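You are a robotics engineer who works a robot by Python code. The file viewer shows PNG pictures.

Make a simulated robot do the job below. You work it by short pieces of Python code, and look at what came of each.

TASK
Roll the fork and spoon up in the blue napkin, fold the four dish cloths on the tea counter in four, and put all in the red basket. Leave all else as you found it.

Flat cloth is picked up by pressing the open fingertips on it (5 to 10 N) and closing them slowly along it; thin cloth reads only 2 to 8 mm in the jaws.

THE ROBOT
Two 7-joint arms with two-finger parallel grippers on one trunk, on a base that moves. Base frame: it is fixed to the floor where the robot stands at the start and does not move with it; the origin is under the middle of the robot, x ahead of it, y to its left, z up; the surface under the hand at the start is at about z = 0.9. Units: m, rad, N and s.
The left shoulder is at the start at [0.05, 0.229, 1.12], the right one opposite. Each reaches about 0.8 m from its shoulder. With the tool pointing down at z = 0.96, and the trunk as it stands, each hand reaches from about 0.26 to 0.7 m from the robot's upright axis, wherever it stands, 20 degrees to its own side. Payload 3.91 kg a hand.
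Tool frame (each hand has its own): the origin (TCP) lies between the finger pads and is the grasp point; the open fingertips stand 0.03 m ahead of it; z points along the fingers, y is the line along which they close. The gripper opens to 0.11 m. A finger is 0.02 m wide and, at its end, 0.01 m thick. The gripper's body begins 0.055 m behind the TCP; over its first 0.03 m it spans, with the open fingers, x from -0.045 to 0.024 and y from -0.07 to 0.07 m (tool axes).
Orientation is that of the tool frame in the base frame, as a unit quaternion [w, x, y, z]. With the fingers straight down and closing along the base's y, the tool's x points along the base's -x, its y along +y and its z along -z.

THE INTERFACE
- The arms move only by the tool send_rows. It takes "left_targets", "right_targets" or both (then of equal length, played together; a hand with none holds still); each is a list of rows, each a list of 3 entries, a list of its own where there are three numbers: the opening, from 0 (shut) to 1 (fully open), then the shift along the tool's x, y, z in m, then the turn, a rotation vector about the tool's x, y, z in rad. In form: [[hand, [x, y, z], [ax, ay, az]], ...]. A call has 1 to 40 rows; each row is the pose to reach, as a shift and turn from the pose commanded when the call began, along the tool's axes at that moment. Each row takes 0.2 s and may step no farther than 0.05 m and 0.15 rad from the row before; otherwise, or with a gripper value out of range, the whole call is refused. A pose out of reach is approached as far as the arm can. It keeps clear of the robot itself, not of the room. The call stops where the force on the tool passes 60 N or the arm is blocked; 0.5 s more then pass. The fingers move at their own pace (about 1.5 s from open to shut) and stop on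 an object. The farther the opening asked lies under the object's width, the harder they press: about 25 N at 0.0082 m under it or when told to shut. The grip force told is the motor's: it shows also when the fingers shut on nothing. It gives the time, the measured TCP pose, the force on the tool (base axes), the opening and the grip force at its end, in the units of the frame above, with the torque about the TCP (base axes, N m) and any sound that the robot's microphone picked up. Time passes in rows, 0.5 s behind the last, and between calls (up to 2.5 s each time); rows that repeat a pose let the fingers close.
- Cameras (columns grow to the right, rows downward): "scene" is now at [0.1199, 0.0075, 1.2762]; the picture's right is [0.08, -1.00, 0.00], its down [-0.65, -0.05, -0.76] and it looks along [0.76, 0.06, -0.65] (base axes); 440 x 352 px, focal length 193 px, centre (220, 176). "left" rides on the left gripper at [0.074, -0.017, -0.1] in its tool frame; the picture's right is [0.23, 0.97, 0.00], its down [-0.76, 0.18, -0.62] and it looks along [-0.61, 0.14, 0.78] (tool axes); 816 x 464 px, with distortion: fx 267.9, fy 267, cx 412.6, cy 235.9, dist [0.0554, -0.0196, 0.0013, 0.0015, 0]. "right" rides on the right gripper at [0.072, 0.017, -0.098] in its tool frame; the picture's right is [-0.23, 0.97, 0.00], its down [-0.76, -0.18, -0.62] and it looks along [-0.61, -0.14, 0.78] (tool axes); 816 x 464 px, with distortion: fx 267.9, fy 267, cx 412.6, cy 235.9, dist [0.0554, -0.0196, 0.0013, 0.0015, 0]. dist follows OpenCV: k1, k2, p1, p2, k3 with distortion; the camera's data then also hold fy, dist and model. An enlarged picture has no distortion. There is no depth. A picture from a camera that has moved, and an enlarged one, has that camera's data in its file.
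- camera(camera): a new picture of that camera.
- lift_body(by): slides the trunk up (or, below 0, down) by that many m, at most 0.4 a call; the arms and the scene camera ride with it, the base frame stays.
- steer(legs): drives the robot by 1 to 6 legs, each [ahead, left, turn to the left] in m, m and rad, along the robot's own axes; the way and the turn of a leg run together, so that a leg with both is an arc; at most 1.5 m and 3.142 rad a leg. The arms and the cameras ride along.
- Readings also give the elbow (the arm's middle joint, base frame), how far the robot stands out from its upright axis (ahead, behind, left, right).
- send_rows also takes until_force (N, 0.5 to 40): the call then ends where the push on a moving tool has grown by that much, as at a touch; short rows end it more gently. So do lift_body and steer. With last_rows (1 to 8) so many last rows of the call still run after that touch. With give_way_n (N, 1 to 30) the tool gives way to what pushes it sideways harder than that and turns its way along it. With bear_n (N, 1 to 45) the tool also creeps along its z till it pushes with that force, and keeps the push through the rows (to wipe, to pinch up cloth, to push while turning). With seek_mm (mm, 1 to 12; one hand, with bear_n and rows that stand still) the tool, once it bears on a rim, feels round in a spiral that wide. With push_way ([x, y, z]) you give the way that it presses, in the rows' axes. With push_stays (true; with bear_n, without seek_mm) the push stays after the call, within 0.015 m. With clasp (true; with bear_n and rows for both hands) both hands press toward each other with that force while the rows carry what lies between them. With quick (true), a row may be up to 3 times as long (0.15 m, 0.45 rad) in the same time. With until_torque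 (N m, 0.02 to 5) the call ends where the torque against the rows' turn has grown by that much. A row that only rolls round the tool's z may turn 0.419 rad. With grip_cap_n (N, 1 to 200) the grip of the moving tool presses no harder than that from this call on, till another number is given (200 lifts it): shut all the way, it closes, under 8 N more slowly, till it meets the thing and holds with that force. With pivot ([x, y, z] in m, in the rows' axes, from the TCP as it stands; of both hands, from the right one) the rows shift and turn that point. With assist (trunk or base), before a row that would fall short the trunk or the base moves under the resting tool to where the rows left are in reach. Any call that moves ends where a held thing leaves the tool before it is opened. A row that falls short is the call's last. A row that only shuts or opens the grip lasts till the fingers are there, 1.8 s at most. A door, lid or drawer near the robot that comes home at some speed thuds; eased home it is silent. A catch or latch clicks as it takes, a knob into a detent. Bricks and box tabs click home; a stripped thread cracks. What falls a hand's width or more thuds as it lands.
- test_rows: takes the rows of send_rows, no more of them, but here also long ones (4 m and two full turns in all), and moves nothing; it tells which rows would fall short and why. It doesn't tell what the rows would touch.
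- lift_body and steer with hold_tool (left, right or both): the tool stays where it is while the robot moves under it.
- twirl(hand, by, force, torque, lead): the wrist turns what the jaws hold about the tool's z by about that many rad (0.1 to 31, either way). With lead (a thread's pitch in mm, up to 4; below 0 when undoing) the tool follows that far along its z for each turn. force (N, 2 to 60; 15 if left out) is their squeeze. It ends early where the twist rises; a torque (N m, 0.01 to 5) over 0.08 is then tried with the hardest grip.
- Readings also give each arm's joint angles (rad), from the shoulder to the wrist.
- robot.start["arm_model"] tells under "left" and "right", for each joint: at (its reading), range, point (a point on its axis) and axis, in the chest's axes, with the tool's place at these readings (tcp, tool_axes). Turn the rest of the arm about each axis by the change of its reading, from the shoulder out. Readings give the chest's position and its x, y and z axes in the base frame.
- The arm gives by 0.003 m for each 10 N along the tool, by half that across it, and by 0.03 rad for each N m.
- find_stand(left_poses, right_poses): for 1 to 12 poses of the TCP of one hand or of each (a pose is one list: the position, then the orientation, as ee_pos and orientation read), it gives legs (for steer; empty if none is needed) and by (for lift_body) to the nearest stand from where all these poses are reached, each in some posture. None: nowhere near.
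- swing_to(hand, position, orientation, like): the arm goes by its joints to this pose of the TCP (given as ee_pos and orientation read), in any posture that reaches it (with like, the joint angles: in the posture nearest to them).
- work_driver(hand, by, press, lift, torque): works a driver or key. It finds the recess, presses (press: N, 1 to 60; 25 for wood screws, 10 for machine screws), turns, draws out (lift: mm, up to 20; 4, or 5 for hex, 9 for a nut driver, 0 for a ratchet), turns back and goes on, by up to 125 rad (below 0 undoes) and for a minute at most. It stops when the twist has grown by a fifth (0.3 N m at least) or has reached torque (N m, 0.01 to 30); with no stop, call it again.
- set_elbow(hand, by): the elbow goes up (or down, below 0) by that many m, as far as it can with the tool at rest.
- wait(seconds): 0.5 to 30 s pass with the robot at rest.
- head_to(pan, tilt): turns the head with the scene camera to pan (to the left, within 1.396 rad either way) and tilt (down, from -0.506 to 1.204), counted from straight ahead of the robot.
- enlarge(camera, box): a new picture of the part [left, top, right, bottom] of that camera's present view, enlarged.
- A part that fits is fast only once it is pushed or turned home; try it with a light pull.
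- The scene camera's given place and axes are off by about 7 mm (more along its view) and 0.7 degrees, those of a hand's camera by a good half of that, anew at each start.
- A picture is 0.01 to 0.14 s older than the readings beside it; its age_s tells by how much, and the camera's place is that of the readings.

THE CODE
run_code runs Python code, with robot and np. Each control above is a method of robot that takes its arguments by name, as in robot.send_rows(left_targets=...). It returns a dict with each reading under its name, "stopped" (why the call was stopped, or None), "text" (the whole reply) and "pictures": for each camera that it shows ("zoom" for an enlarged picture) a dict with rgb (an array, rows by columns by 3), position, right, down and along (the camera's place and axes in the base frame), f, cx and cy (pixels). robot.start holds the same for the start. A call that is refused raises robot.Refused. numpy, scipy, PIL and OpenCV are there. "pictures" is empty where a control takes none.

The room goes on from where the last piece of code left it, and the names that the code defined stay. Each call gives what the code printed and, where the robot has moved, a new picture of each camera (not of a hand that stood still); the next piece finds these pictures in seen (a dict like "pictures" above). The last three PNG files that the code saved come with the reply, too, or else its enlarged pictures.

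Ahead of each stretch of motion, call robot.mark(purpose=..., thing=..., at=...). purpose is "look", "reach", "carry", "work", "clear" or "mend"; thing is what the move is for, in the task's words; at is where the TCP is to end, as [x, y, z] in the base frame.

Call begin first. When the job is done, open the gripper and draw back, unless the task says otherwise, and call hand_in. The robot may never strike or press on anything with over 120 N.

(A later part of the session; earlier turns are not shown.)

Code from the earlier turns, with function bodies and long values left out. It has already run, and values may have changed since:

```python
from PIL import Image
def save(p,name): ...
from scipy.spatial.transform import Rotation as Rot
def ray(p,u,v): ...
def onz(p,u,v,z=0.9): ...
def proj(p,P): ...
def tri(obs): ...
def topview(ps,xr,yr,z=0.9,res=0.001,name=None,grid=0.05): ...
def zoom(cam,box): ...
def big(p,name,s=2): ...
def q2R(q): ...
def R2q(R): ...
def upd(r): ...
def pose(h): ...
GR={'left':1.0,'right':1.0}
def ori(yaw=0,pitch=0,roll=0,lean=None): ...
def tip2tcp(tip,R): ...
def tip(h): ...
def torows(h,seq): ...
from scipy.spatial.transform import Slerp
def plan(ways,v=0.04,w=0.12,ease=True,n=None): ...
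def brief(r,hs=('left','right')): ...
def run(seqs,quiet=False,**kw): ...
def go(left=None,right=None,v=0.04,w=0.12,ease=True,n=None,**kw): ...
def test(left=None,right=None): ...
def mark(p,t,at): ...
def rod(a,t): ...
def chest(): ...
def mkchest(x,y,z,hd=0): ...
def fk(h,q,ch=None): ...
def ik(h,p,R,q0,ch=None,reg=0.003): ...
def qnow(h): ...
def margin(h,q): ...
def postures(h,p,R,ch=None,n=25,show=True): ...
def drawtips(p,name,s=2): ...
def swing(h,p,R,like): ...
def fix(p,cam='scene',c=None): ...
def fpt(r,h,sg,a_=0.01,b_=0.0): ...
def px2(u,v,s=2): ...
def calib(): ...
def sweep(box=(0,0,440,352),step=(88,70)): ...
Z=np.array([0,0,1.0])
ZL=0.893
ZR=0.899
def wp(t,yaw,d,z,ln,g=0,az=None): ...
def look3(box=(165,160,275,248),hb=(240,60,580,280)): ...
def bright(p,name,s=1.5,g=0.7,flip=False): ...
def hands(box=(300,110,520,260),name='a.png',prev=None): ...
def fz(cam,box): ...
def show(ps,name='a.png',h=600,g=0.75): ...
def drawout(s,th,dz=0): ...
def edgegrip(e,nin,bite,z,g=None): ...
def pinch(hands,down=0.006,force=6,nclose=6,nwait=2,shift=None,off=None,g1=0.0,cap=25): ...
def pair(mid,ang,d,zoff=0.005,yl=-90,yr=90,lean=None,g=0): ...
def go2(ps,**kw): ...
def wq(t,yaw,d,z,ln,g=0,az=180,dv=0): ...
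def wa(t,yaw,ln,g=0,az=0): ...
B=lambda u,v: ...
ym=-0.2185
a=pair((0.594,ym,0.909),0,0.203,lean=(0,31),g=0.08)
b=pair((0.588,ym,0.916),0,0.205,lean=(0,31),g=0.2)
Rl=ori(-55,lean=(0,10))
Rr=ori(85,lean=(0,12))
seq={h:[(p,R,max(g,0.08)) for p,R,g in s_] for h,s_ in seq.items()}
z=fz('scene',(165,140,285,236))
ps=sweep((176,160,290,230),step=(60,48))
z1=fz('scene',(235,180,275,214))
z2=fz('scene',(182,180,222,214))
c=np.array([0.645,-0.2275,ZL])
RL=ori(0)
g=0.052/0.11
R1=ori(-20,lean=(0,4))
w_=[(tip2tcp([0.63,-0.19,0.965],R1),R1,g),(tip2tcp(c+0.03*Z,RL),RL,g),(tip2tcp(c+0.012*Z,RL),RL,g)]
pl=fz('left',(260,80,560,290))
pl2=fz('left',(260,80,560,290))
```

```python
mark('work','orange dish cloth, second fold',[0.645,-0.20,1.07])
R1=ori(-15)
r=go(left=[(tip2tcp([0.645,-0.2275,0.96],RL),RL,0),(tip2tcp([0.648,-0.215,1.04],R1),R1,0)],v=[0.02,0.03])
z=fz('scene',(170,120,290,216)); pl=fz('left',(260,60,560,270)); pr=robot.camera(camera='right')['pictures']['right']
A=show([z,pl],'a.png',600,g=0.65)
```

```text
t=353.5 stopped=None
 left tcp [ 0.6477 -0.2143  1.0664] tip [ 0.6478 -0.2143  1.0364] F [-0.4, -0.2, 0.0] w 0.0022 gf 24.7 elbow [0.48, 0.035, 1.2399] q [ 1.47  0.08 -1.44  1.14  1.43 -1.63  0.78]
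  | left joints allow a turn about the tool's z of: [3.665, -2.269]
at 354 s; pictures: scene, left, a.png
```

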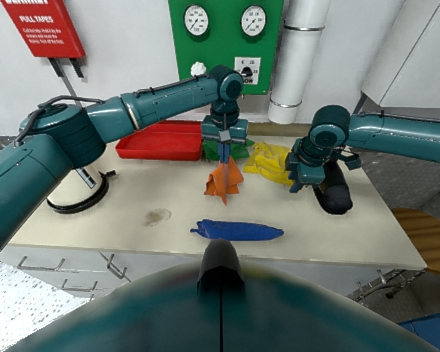

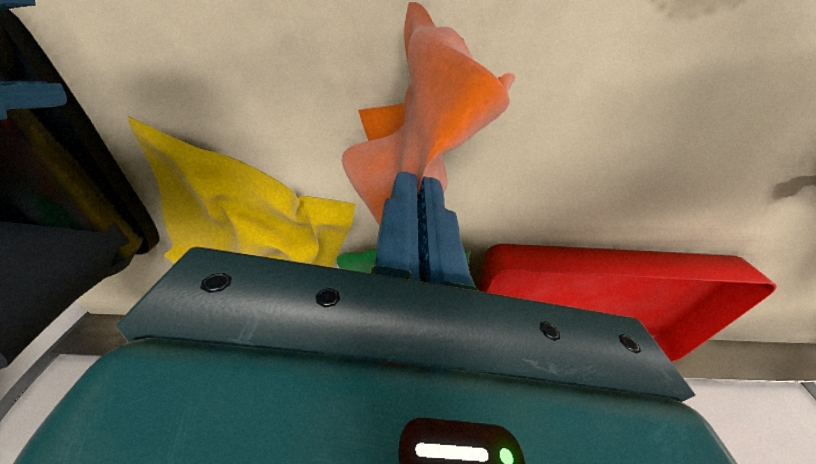

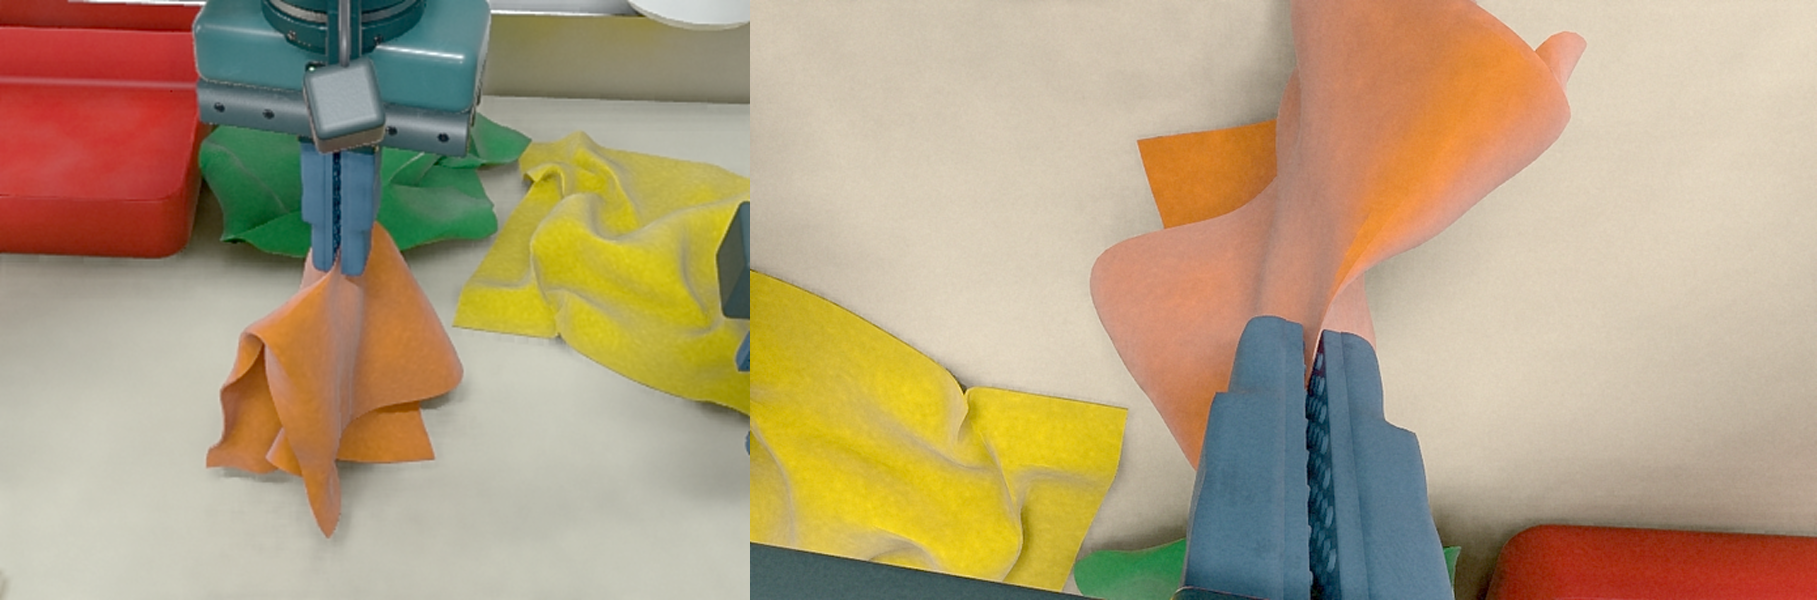

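```python
z=fz('scene',(195,155,255,212)); pl=fz('left',(330,0,530,170)); pr=fix(robot.camera(camera='right')['pictures']['right'],'right')
A=show([z,pl],'a.png',650,g=0.65); Image.fromarray(pr['rgb']).save('b.png')
```

```text
at 355 s; pictures: a.png, b.png
```

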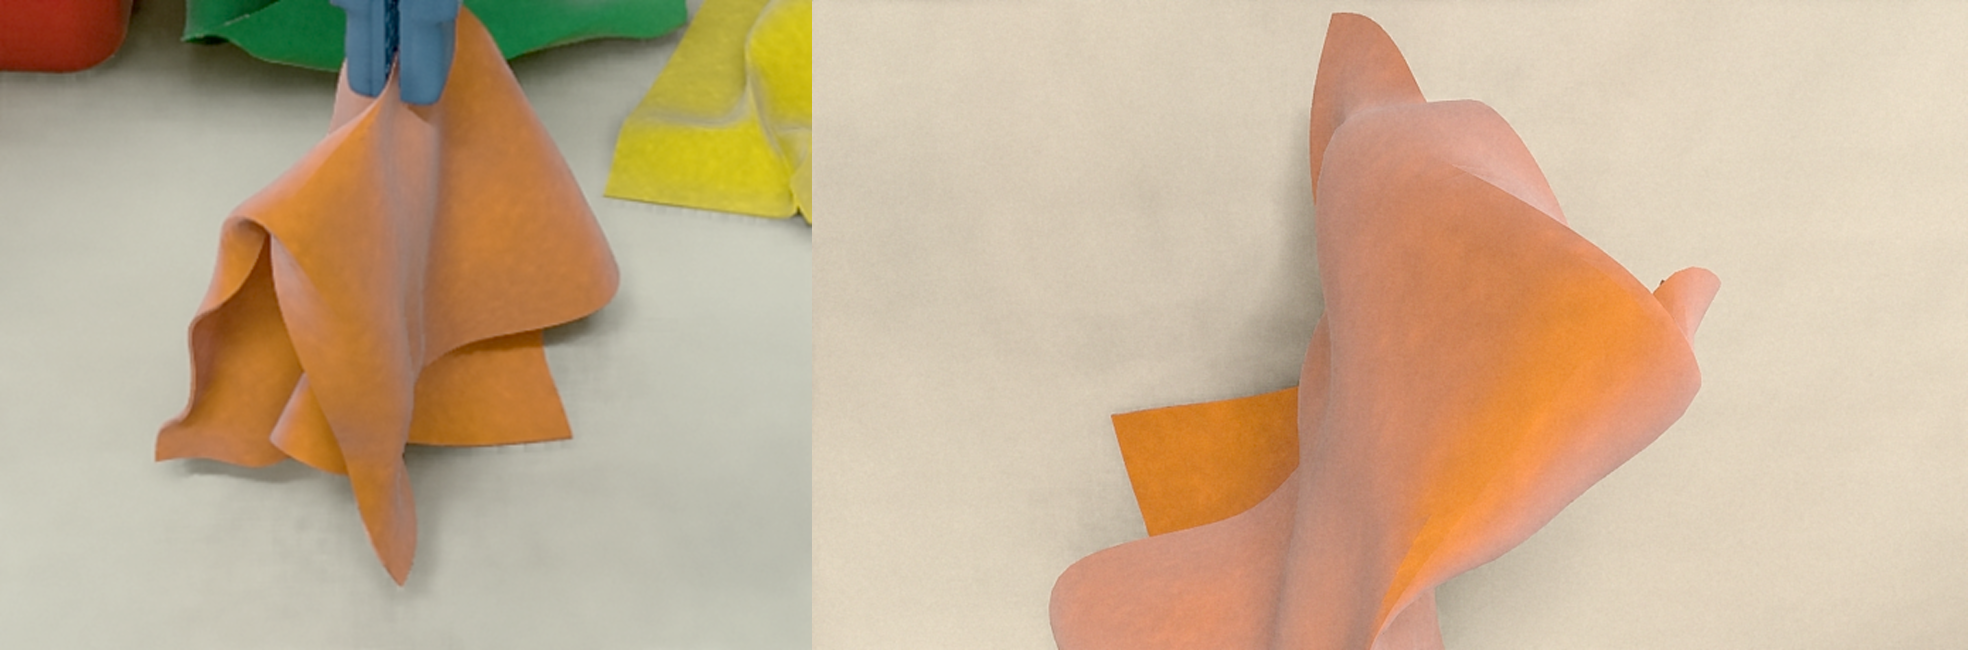

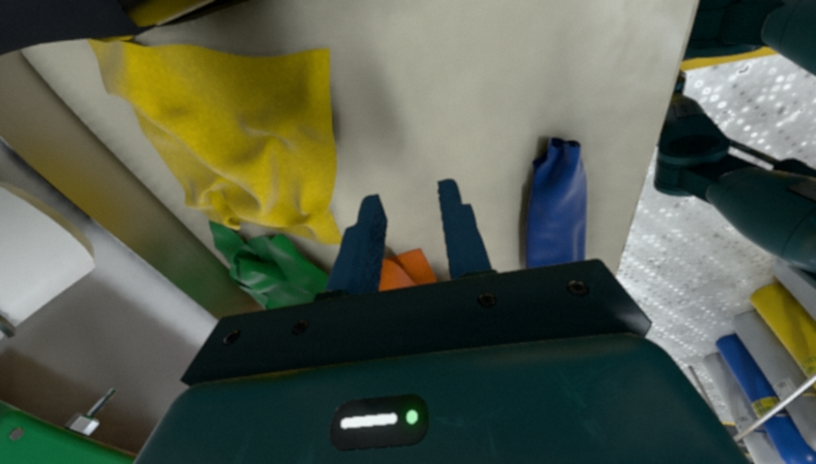

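```python
print('A',tri([A(157,460),A(1662,282)]))
print('B',tri([A(400,585),A(1333,14)]))
print('C',tri([A(571,438),A(1112,414)]))
print('D?',onz(*A(272,440),0.896),onz(*A(340,472),0.895),onz(*A(410,444),0.895),onz(*A(543,332),0.895))
```

```text
A (array([ 0.61050294, -0.14743282,  0.92638719]), [np.float64(1.601107842030526e-05), np.float64(1.6011078420220868e-05)])
B (array([ 0.56805414, -0.2132158 ,  0.92760847]), [np.float64(0.001522302940787665), np.float64(0.0015223029407876627)])
C (array([ 0.63825625, -0.26623154,  0.9010738 ]), [np.float64(0.0009911470056548429), np.float64(0.0009911470056547587)])
D? [ 0.64150192 -0.1782187   0.896     ] [ 0.63034137 -0.1986215   0.895     ] [ 0.64089325 -0.21957552  0.895     ] [ 0.68542453 -0.26215488  0.895     ]
at 355 s; pictures: none, as the robot has not moved
```

```python
mark('mend','orange dish cloth, lay it out again',[0.70,-0.08,0.94])
R1=ori(-25); R2=ori(-40); R3=ori(-55,5)
Rr=ori(60,6)
r=go(left=[(tip2tcp([0.675,-0.15,0.99],R1),R1,0),(tip2tcp([0.70,-0.085,0.915],R2),R2,0)],
     right=[(tip2tcp([0.595,-0.37,0.99],ori(72,6)),ori(72,6),0.3),(tip2tcp([0.60,-0.33,0.97],Rr),Rr,0.32)],v=0.028)
z=fz('scene',(160,150,270,226)); pr=fz('right',(260,60,560,270))
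A=show([z,pr],'a.png',600,g=0.65)
```

```text
t=356.5 stopped=None
 left tcp [ 0.7    -0.0853  0.9441] tip [ 0.6998 -0.0854  0.9141] F [-0.3, -0.2, 0.2] w 0.0022 gf 24.7 elbow [0.463, 0.092, 1.1881] q [ 1.3   0.27 -1.52  0.96  1.37 -1.4   0.01]
 right tcp [ 0.599  -0.3326  0.999 ] tip [ 0.6006 -0.3298  0.9692] F [0.4, 0.3, 0.6] w 0.0357 gf 0.0 elbow [0.4271, -0.6, 1.2278] q [ 1.41  0.65 -1.62  1.7   1.43 -1.34  0.01]
  | left joints allow a turn about the tool's z of: [2.967, -2.967] right joints allow a turn about the tool's z of: [2.967, -2.967]
at 357 s; pictures: scene, right, left, a.png
```

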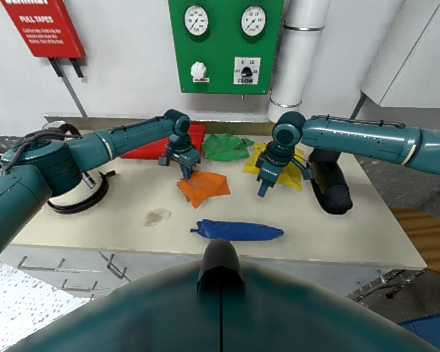

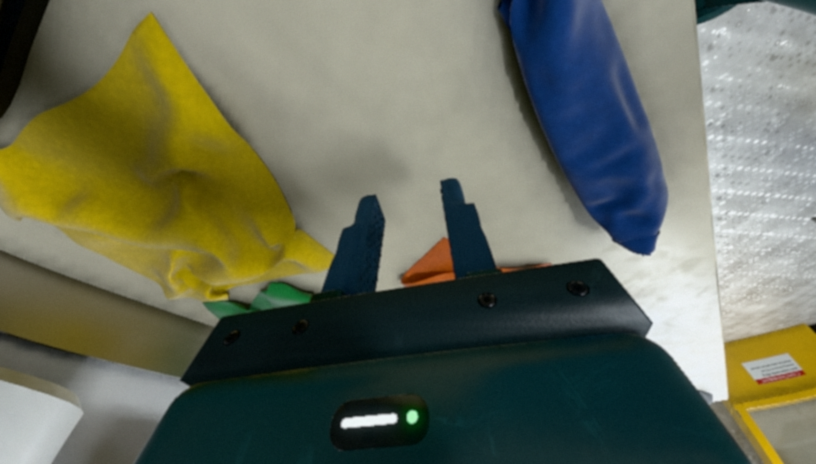

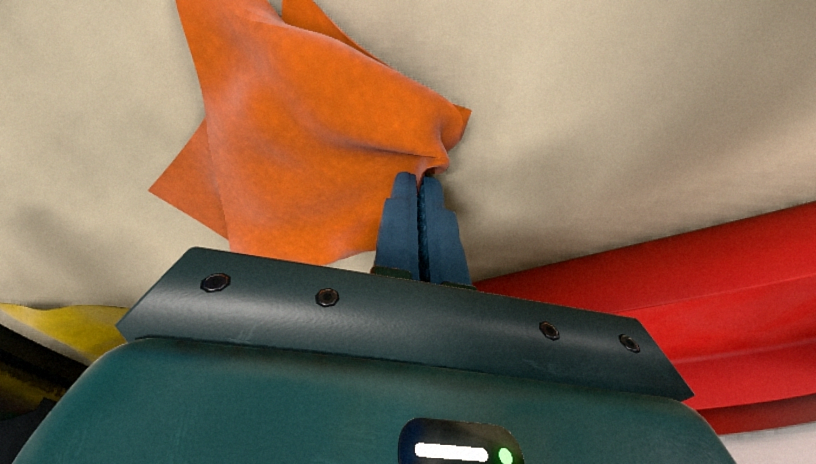

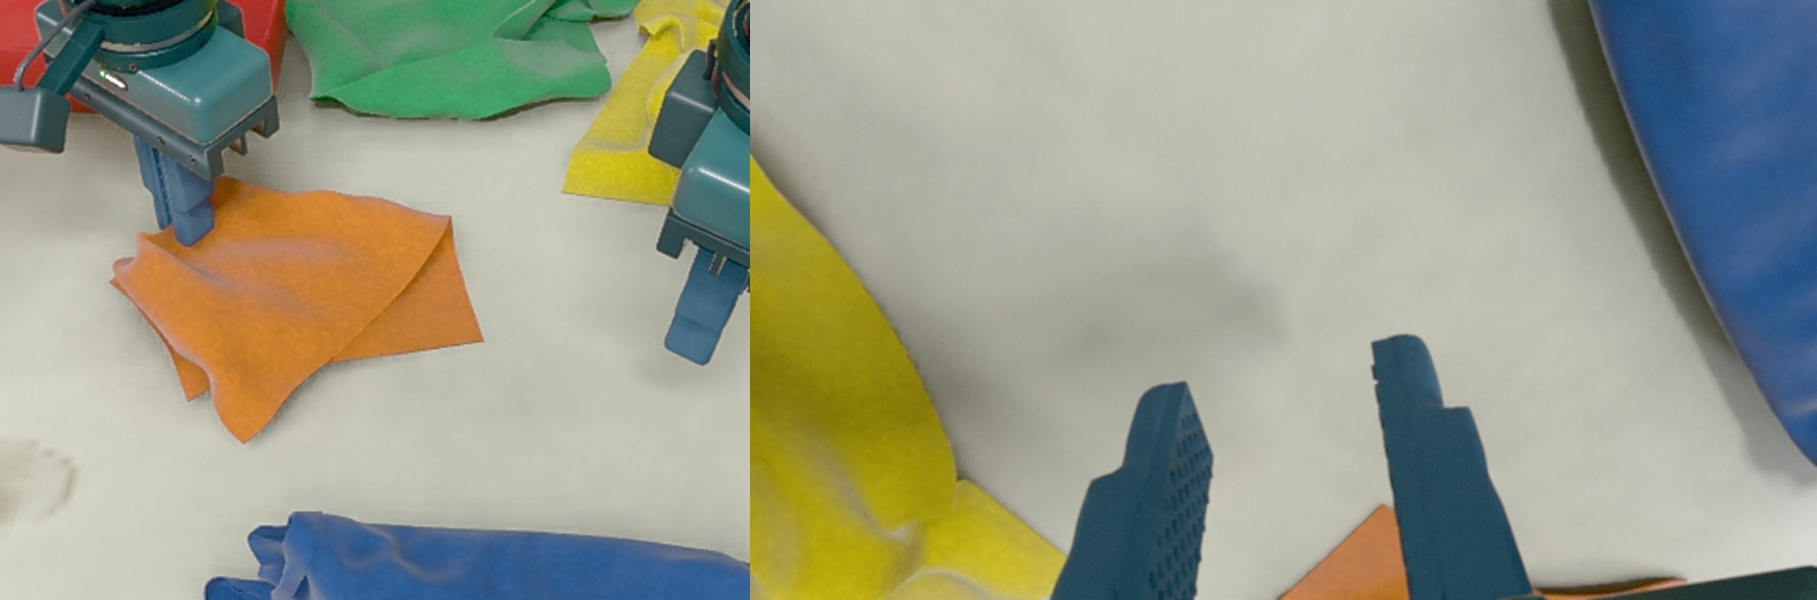

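```python
ps=sweep((170,160,240,216),step=(70,56))
topview(ps,(0.55,0.77),(-0.28,-0.02),z=0.896,res=0.00025,name='top.png',grid=0.02)
pl=fz('left',(130,0,500,270)); _=show([pl],'b.png',700,g=0.65)
```

```text
at 357 s; pictures: top.png, b.png
```

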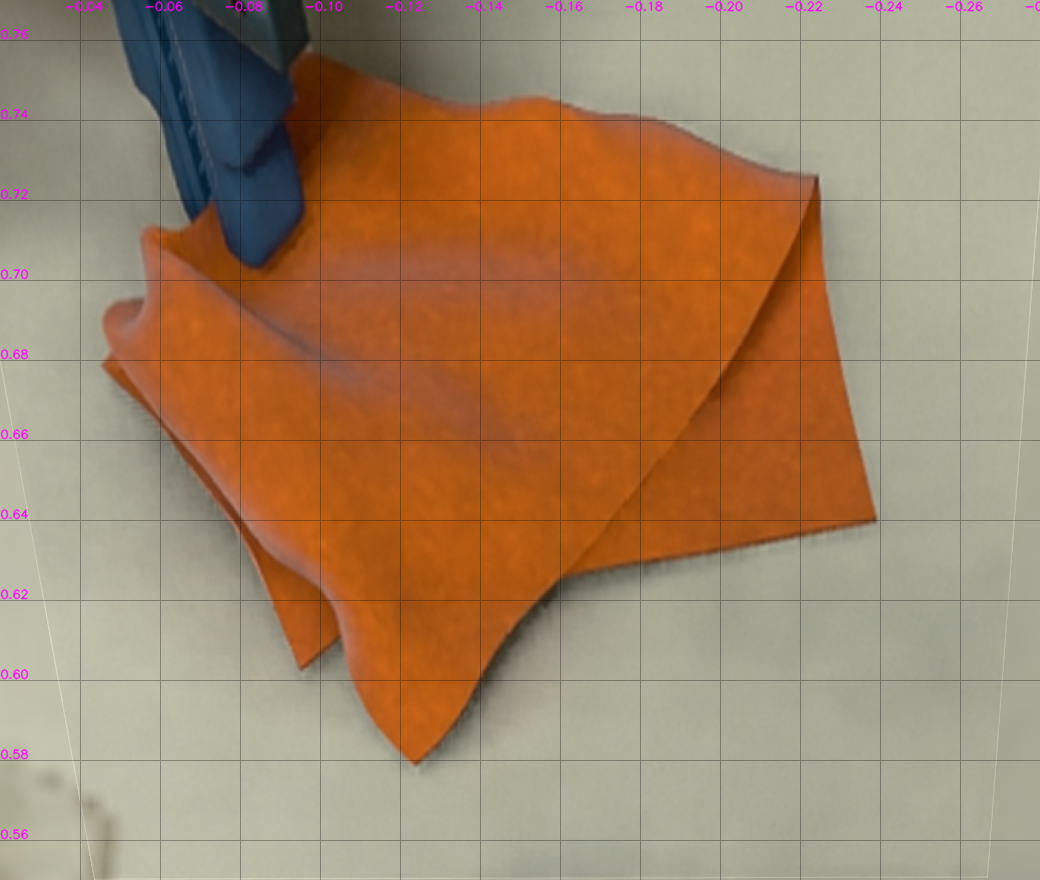

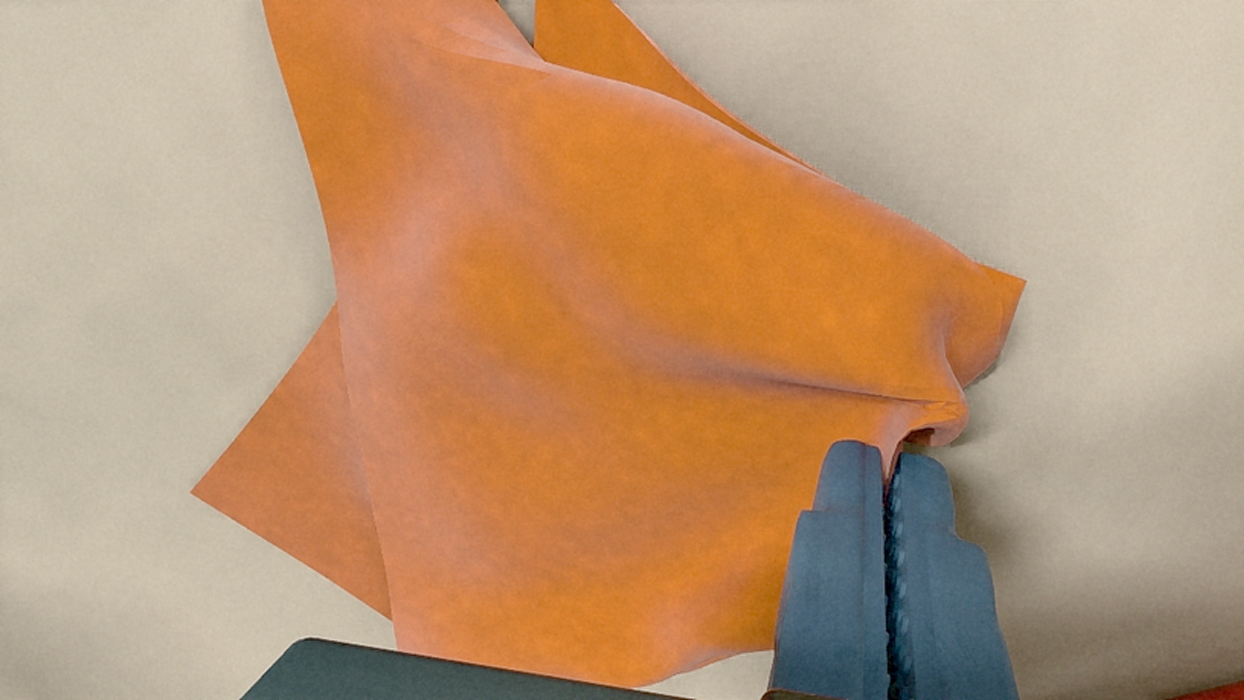

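```python
def cgrip(c,nin,z,bite=0.036,out=0.006):
    n=np.array([np.cos(np.radians(nin)),np.sin(np.radians(nin)),0]); w=bite+out
    return np.array([c[0],c[1],z])+n*(bite-w/2), w/0.11, n
gR,g,nR=cgrip((0.640,-0.239),54.5,ZR); RR=ori(-35.5,lean=(54.5+180,2))
mark('mend','orange dish cloth, corner',tip2tcp(gR,RR))
R1=ori(-45); R2=ori(-70); R3=ori(-86)
P,R=pose('left')
wl=[(P+0.002*Z,R,0.15),(tip2tcp([0.695,-0.075,0.95],R1),R1,0.3),(tip2tcp([0.64,-0.02,0.97],R2),R2,0.38),(tip2tcp([0.60,-0.01,0.96],R3),R3,0.38)]
wr=[(tip2tcp([0.607,-0.32,0.968],ori(45,4)),ori(45,4),0.33),(tip2tcp([0.62,-0.30,0.96],ori(20,2)),ori(20,2),g),(tip2tcp([0.64,-0.255,0.94],ori(-20)),ori(-20),g),(tip2tcp(gR+0.011*Z,RR),RR,g)]
print(test(wl,wr)['text'])
r=go(left=wl,right=wr,v=0.03,w=0.14)
pr=fz('right',(300,110,520,260)); z=fz('scene',(160,150,270,226))
A=show([pr,z],'a.png',600,g=0.65)
```

```text
every row is in reach
every row is in reach
t=359.7 stopped=None
 left tcp [ 0.5996 -0.0094  0.99  ] tip [ 0.5997 -0.0094  0.96  ] F [0.0, 0.0, 0.2] w 0.0424 gf 0.0 elbow [0.409, 0.2202, 1.215] q [ 1.34  0.73 -1.54  1.67  1.38 -1.46 -0.55]
 right tcp [ 0.6482 -0.2255  0.9405] tip [ 0.6474 -0.2265  0.9105] F [0.4, 0.5, 0.8] w 0.0417 gf 0.1 elbow [0.4691, -0.4501, 1.186] q [ 1.3   0.13 -1.59  1.07  1.36 -1.44  1.58]
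  | left joints allow a turn about the tool's z of: [2.443, -3.84] right joints allow a turn about the tool's z of: [1.396, -4.538]
at 360 s; pictures: scene, right, left, a.png
```

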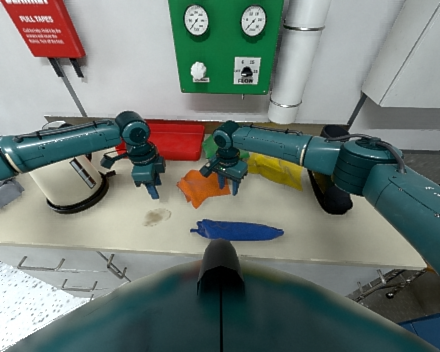

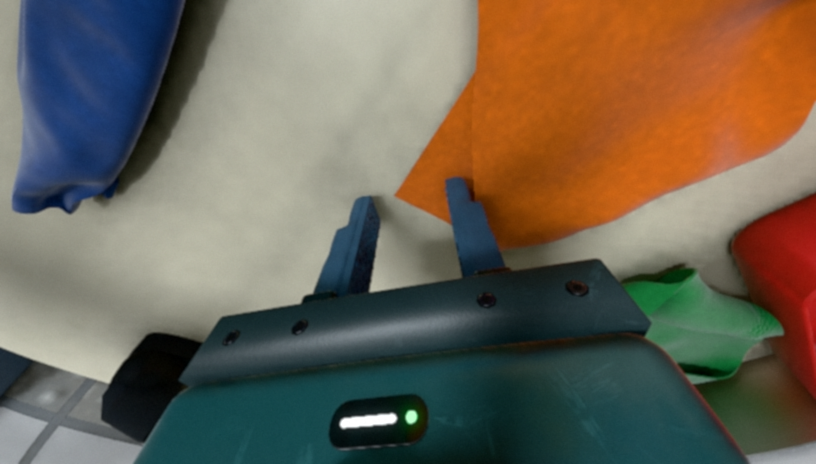

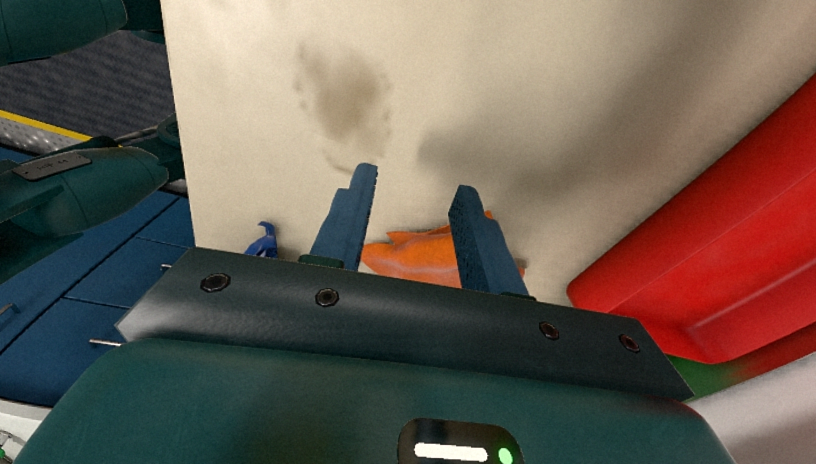

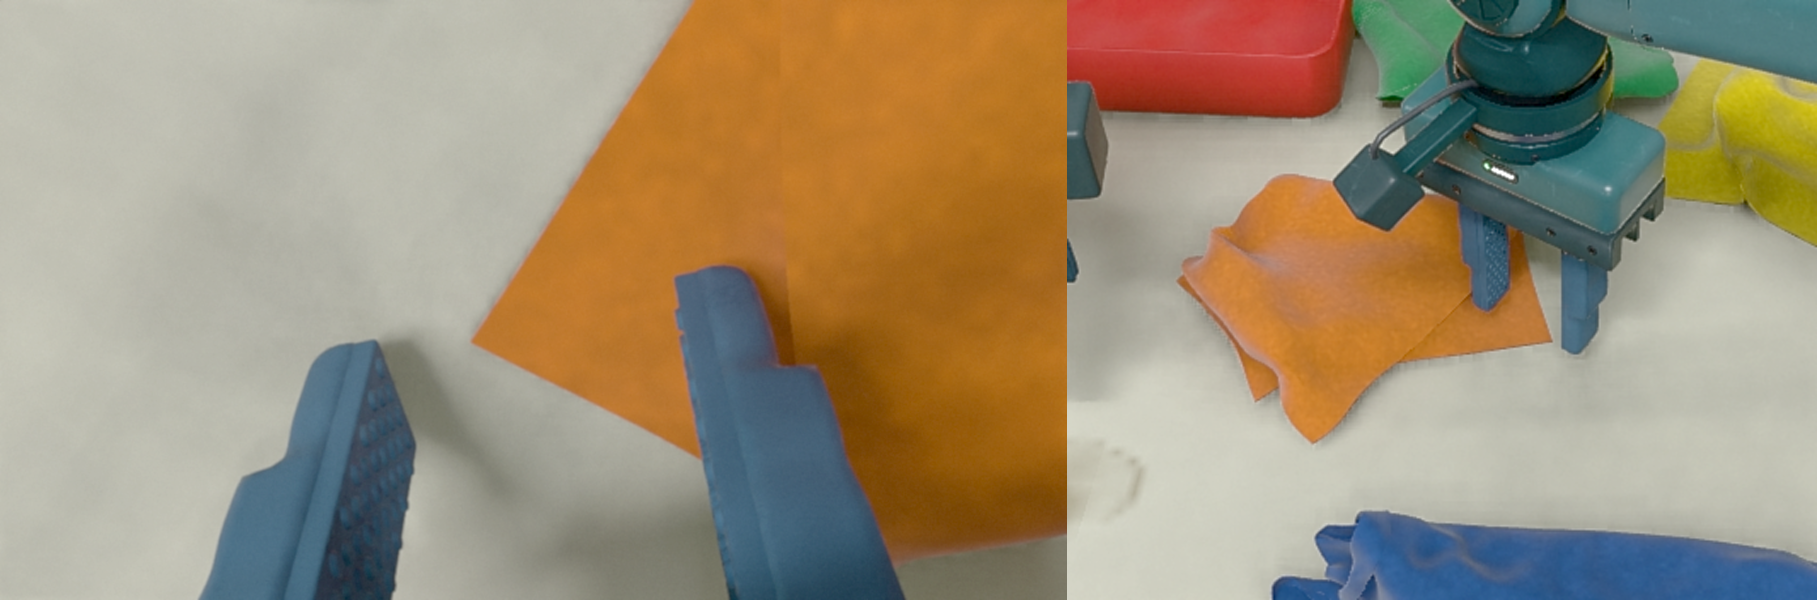

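```python
cR=onz(*A(472,343),0.895); print(cR, tri([A(472,343),A(1551,341)]))
# where the corner lies in the tool frame
P,R=pose('right'); print('tool',R.inv().apply(cR+0.006*Z-P))
def pinch2(tg,force=6,nclose=6,nwait=2,keep=0.75,cap=25,ease=0.0015,ztouch=0.002):
    """tg: {hand:(tip_on_counter,R,n)}; goes down to the touch, closes keeping the inner finger nearly still, eases the press at the end"""
    seqs={}
    for h,(t,R,n) in tg.items():
        P0,R0=pose(h); g=GR[h]; P=tip2tcp(np.array(t)+ztouch*Z,R); sh=np.array(n)*g*0.055*keep
        s=[(P0+(P-P0)*k/2,Slerp([0,1],Rot.concatenate([R0,R]))(k/2),g) for k in (1,2)]+[(P,R,g)]*nwait
        s+=[(P+sh*k/nclose,R,g*(1-k/nclose)) for k in range(1,nclose+1)]+[(P+sh,R,0.0)]*2
        seqs[h]=s
    return run(seqs,bear_n=force,grip_cap_n=cap)
gR,g,nR=cgrip(cR,54.5,ZR,bite=0.034,out=0.008); RR=ori(-35.5,lean=(54.5,3))
r=pinch2({'right':(gR,RR,nR)},nclose=8)
pr=fz('right',(300,110,520,260)); z=fz('scene',(160,150,270,226))
A=show([pr,z],'a.png',600,g=0.65)
```

```text
[ 0.64330142 -0.23774997  0.895     ] (array([ 0.64422826, -0.23950737,  0.89081023]), [np.float64(0.0004067234011257035), np.float64(0.00040672340112578857)])
tool [-0.0032526  -0.01110704  0.04000453]
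t=362.9 stopped=None
 right tcp [ 0.6593 -0.2154  0.9312] tip [ 0.6605 -0.214   0.9013] F [-0.1, -0.5, 6.2] w 0.0018 gf 24.2 elbow [0.4662, -0.4529, 1.1779] q [ 1.27  0.14 -1.57  1.07  1.32 -1.34  1.57]
  | right joints allow a turn about the tool's z of: [1.396, -4.538]
at 363 s; pictures: scene, right, a.png
```

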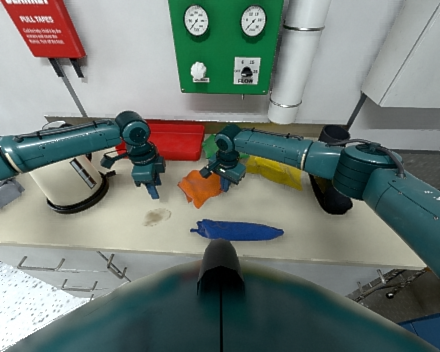

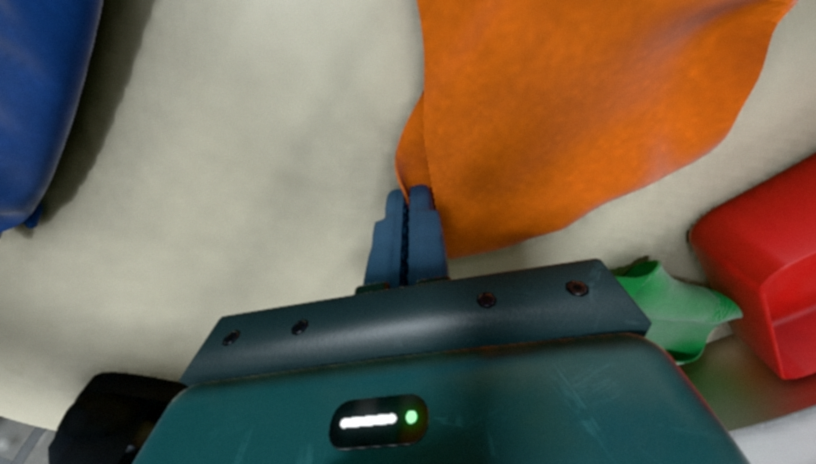

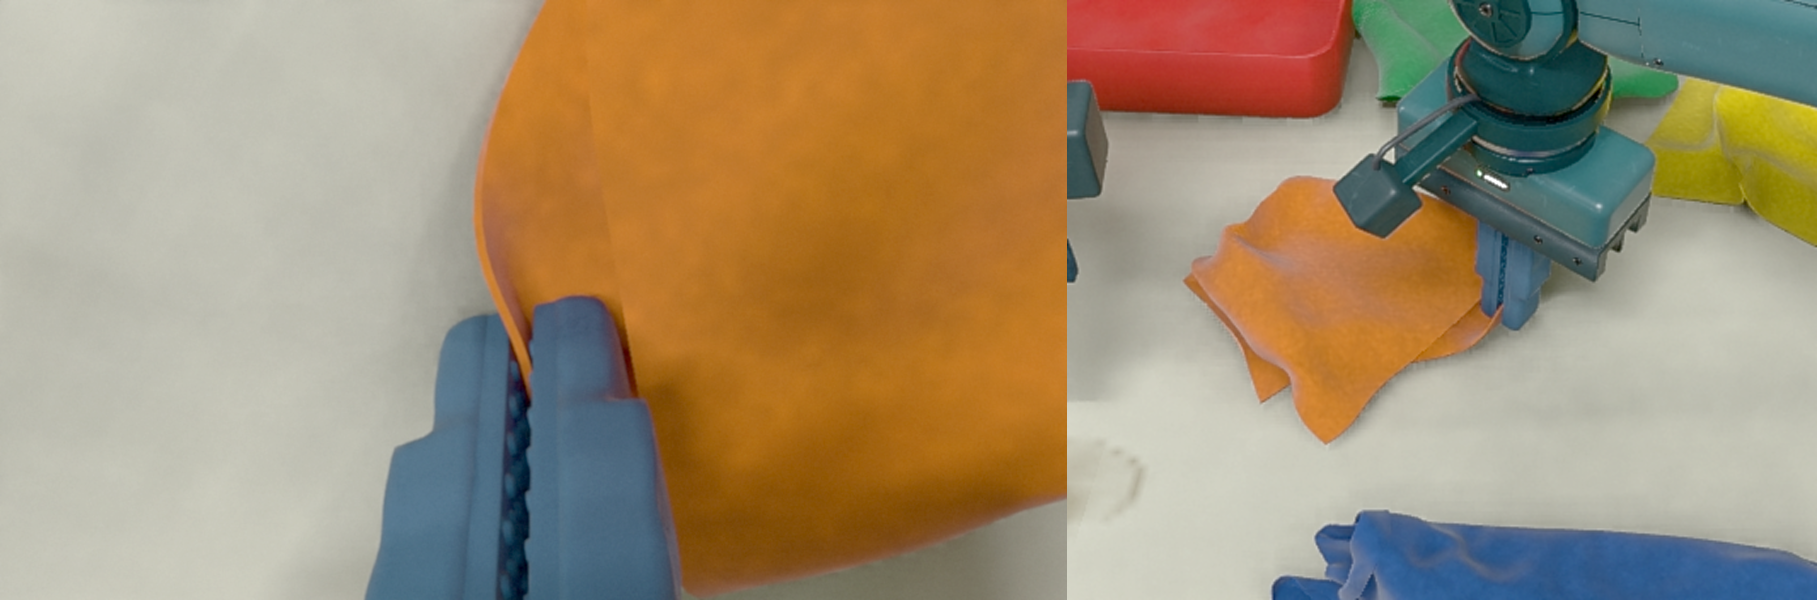

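```python
mark('mend','orange dish cloth, second corner',[0.595,-0.12,0.94])
R1=ori(0,4); R2=ori(65,10)
RL=ori(-87,lean=(3,3))
r=go(right=[(tip2tcp([0.66,-0.24,0.925],R1),R1,0),(tip2tcp([0.665,-0.283,0.935],R2),R2,0)],
     left=[(tip2tcp([0.597,-0.04,0.955],RL),RL,0.38),(tip2tcp([0.594,-0.105,0.94],RL),RL,0.38)],v=0.03,w=0.14)
pl=fz('left',(300,110,520,260)); z=fz('scene',(160,150,270,226))
A=show([pl,z],'a.png',600,g=0.65)
```

```text
t=366.1 stopped=None
 left tcp [ 0.5926 -0.1052  0.9697] tip [ 0.5941 -0.1051  0.9397] F [-0.3, 0.1, 0.2] w 0.0424 gf 0.0 elbow [0.4441, 0.158, 1.1979] q [ 1.32  0.49 -1.58  1.63  1.29 -1.44 -0.37]
 right tcp [ 0.6631 -0.2893  0.9615] tip [ 0.6652 -0.2846  0.9319] F [-0.1, 0.7, 0.4] w 0.0018 gf 24.8 elbow [0.4531, -0.54, 1.2039] q [ 1.35  0.43 -1.61  1.32  1.45 -1.23 -0.24]
  | left joints allow a turn about the tool's z of: [2.618, -3.665] right joints allow a turn about the tool's z of: [3.316, -2.618]
at 366 s; pictures: scene, right, left, a.png
```

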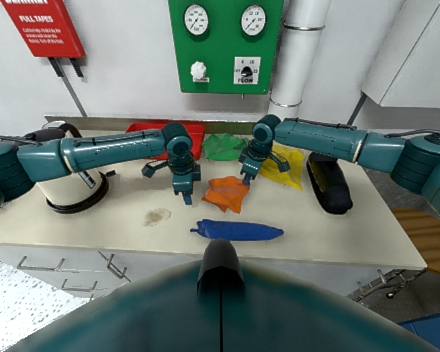

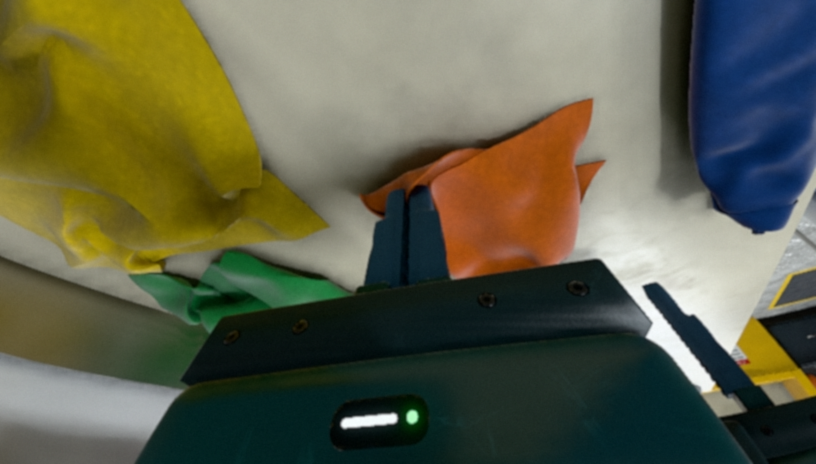

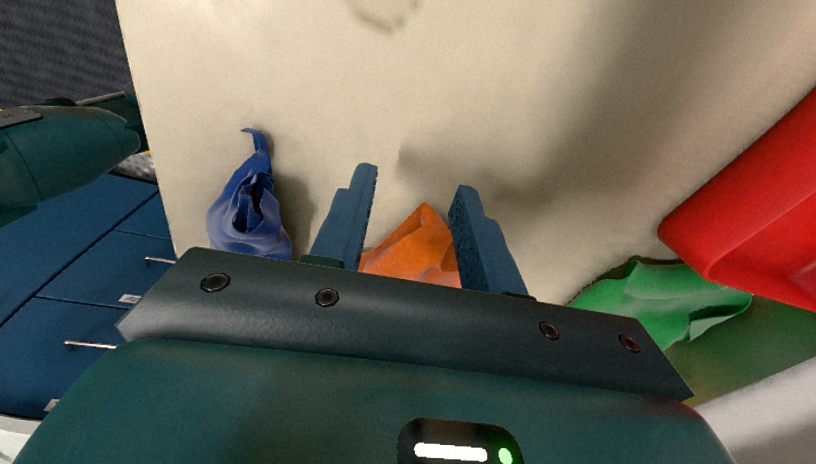

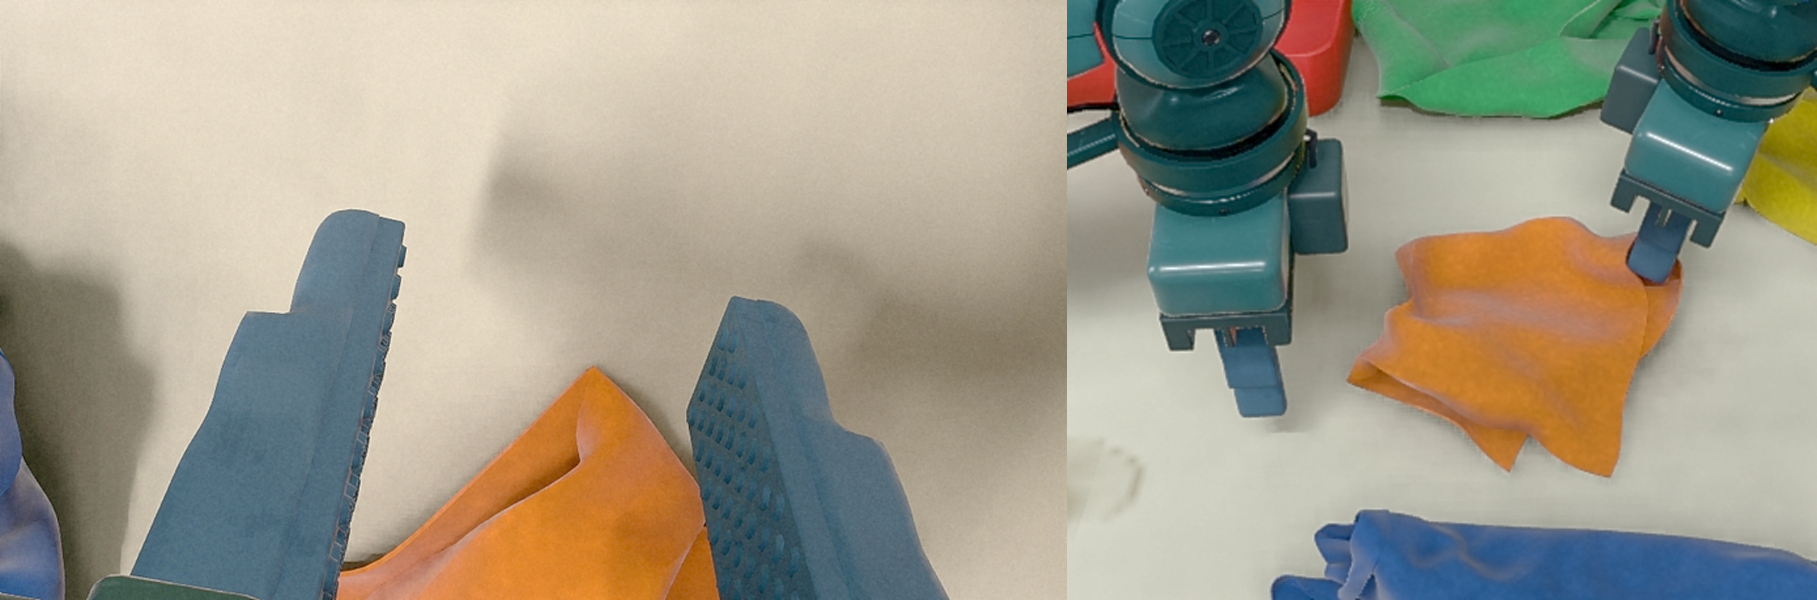

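```python
mark('mend','orange dish cloth, shake open by one corner',[0.63,-0.22,1.24])
R1=ori(85,6); R2=ori(120)
RL=ori(-87,lean=(3,3))
wr=[(tip2tcp([0.655,-0.275,1.03],R1),R1,0),(tip2tcp([0.635,-0.22,1.21],R2),R2,0)]
wl=[(tip2tcp([0.59,-0.06,0.955],RL),RL,0.38),(tip2tcp([0.585,-0.01,0.97],RL),RL,0.38)]
print(test(wl,wr)['text'])
r=go(right=wr,left=wl,v=0.035,w=0.14)
pr=fz('right',(260,30,560,250)); z=fz('scene',(160,100,290,220))
A=show([pr,z],'a.png',700,g=0.65)
```

```text
every row is in reach
every row is in reach
t=368.6 stopped=None
 left tcp [ 0.5832 -0.0101  0.9999] tip [ 0.5847 -0.01    0.9699] F [-0.3, -0.3, 0.2] w 0.0424 gf 0.0 elbow [0.3999, 0.2321, 1.2219] q [ 1.36  0.78 -1.56  1.79  1.36 -1.45 -0.5 ]
 right tcp [ 0.6363 -0.2202  1.2406] tip [ 0.6362 -0.2201  1.2106] F [0.1, 0.3, 0.1] w 0.0018 gf 24.7 elbow [0.469, -0.4571, 1.35] q [ 1.82  0.15 -1.44  1.14  1.74 -1.83 -1.07]
  | left joints allow a turn about the tool's z of: [2.443, -3.491] right joints allow a turn about the tool's z of: [4.189, -1.92]
at 369 s; pictures: scene, right, left
```

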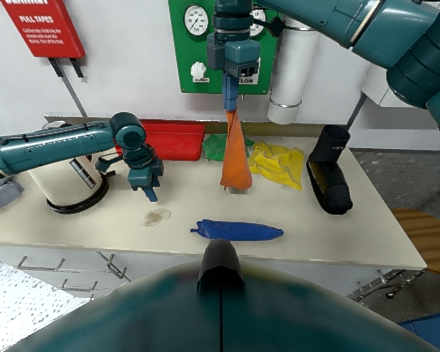

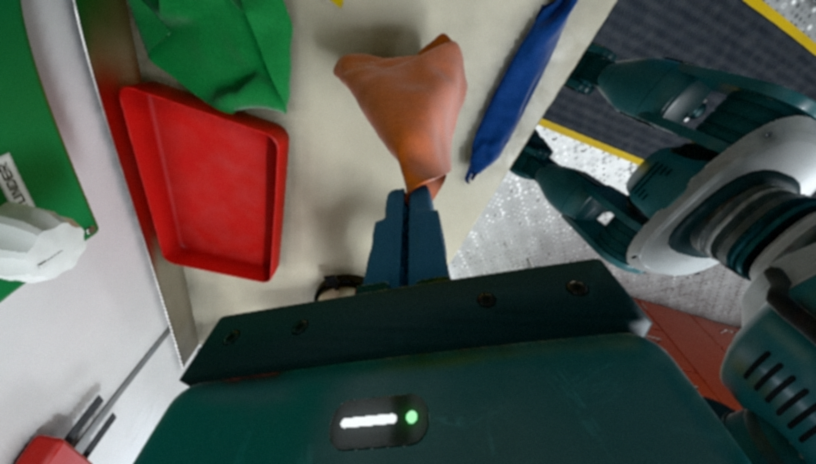

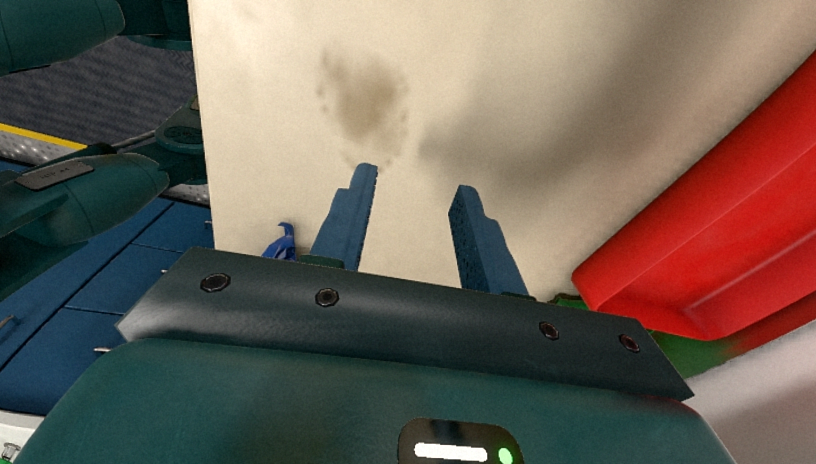

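```python
z1=fz('scene',(205,100,265,150)); z2=fz('scene',(205,150,265,200)); pr=fz('right',(310,20,500,210))
Image.fromarray(np.vstack([z1['rgb'],z2['rgb']])).save('b.png')
A=show([pr,z2],'a.png',600,g=0.65)
print(z1['rgb'].shape,pr['rgb'].shape)
```

```text
(352, 440, 3) (459, 816, 3)
at 371 s; pictures: b.png, a.png
```

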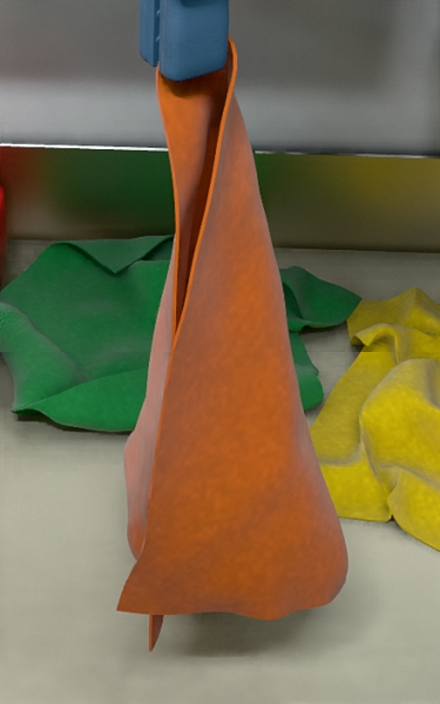

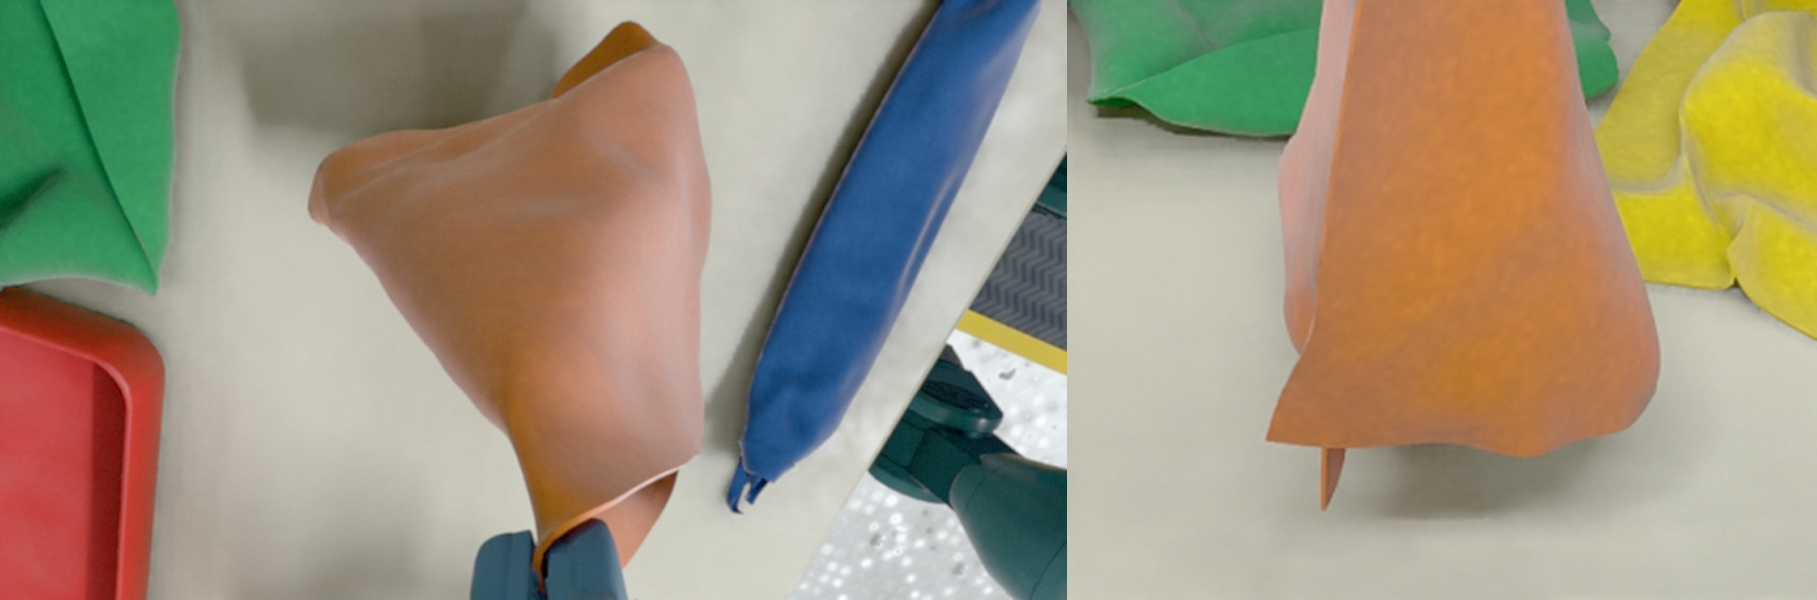

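```python
def onsphere(p,u,v,c,rad):
    d=ray(p,u,v); d=d/np.linalg.norm(d); o=np.array(p['position']); b=d@(np.array(c)-o); q=b*b-(np.linalg.norm(np.array(c)-o)**2-rad**2)
    return (o+d*(b-np.sqrt(q)),o+d*(b+np.sqrt(q))) if q>0 else (o+d*b,np.sqrt(-q))
C0=tip('right')+[0,0,0.015-0.005]
for uv in [(1267,440),(1323,511)]:
    for rad in (0.235,0.25,0.33): print(uv,rad,np.round(onsphere(*A(*uv),C0,rad)[0],3),np.round(onsphere(*A(*uv),C0,rad)[1],3))
print(tri([A(1655,380),A(670,45)]),tri([A(1290,330),A(312,205)]))
```

```text
(1267, 440) 0.235 [ 0.402 -0.201  1.217] [ 0.593 -0.202  0.99 ]
(1267, 440) 0.25 [ 0.387 -0.2    1.234] [ 0.608 -0.202  0.973]
(1267, 440) 0.33 [ 0.32  -0.2    1.314] [ 0.675 -0.203  0.893]
(1323, 511) 0.235 [ 0.402 -0.207  1.204] [ 0.566 -0.215  0.996]
(1323, 511) 0.25 [ 0.387 -0.206  1.223] [ 0.582 -0.216  0.977]
(1323, 511) 0.33 [ 0.319 -0.203  1.309] [ 0.65  -0.219  0.891]
(array([ 0.61744116, -0.29719211,  0.9851317 ]), [np.float64(0.0019180818854020046), np.float64(0.0019180818854020376)]) (array([ 0.74143386, -0.20081211,  0.87533898]), [np.float64(0.010520557381661463), np.float64(0.010520557381661367)])
at 371 s; pictures: none, as the robot has not moved
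```

```python
mark('mend','orange dish cloth, trail it out',[0.615,-0.41,0.98])
Ra=ori(60); Rb=ori(35); Rc=ori(25,lean=(90,8)); Rd=ori(20,lean=(90,15))
wr=[(tip2tcp([0.63,-0.135,1.225],Ra),Ra,0),(tip2tcp([0.625,-0.16,1.18],Rb),Rb,0),(tip2tcp([0.62,-0.28,1.06],Rc),Rc,0),(tip2tcp([0.615,-0.41,0.95],Rd),Rd,0)]
print(test(None,wr)['text'])
r=go(right=wr,v=0.03,w=0.14)
z=fz('scene',(170,150,290,226))
A=show([z],'a.png',800,g=0.65)
```

```text
every row is in reach
every row is in reach
t=376.3 stopped=None
 right tcp [ 0.6152 -0.4178  0.9797] tip [ 0.6152 -0.4101  0.9507] F [-0.7, 0.8, 0.0] w 0.0018 gf 24.9 elbow [0.3841, -0.65, 1.223] q [ 1.36  0.86 -1.61  1.58  1.63 -1.21  0.34]
  | right joints allow a turn about the tool's z of: [2.618, -3.316]
at 376 s; pictures: scene, right, a.png
```

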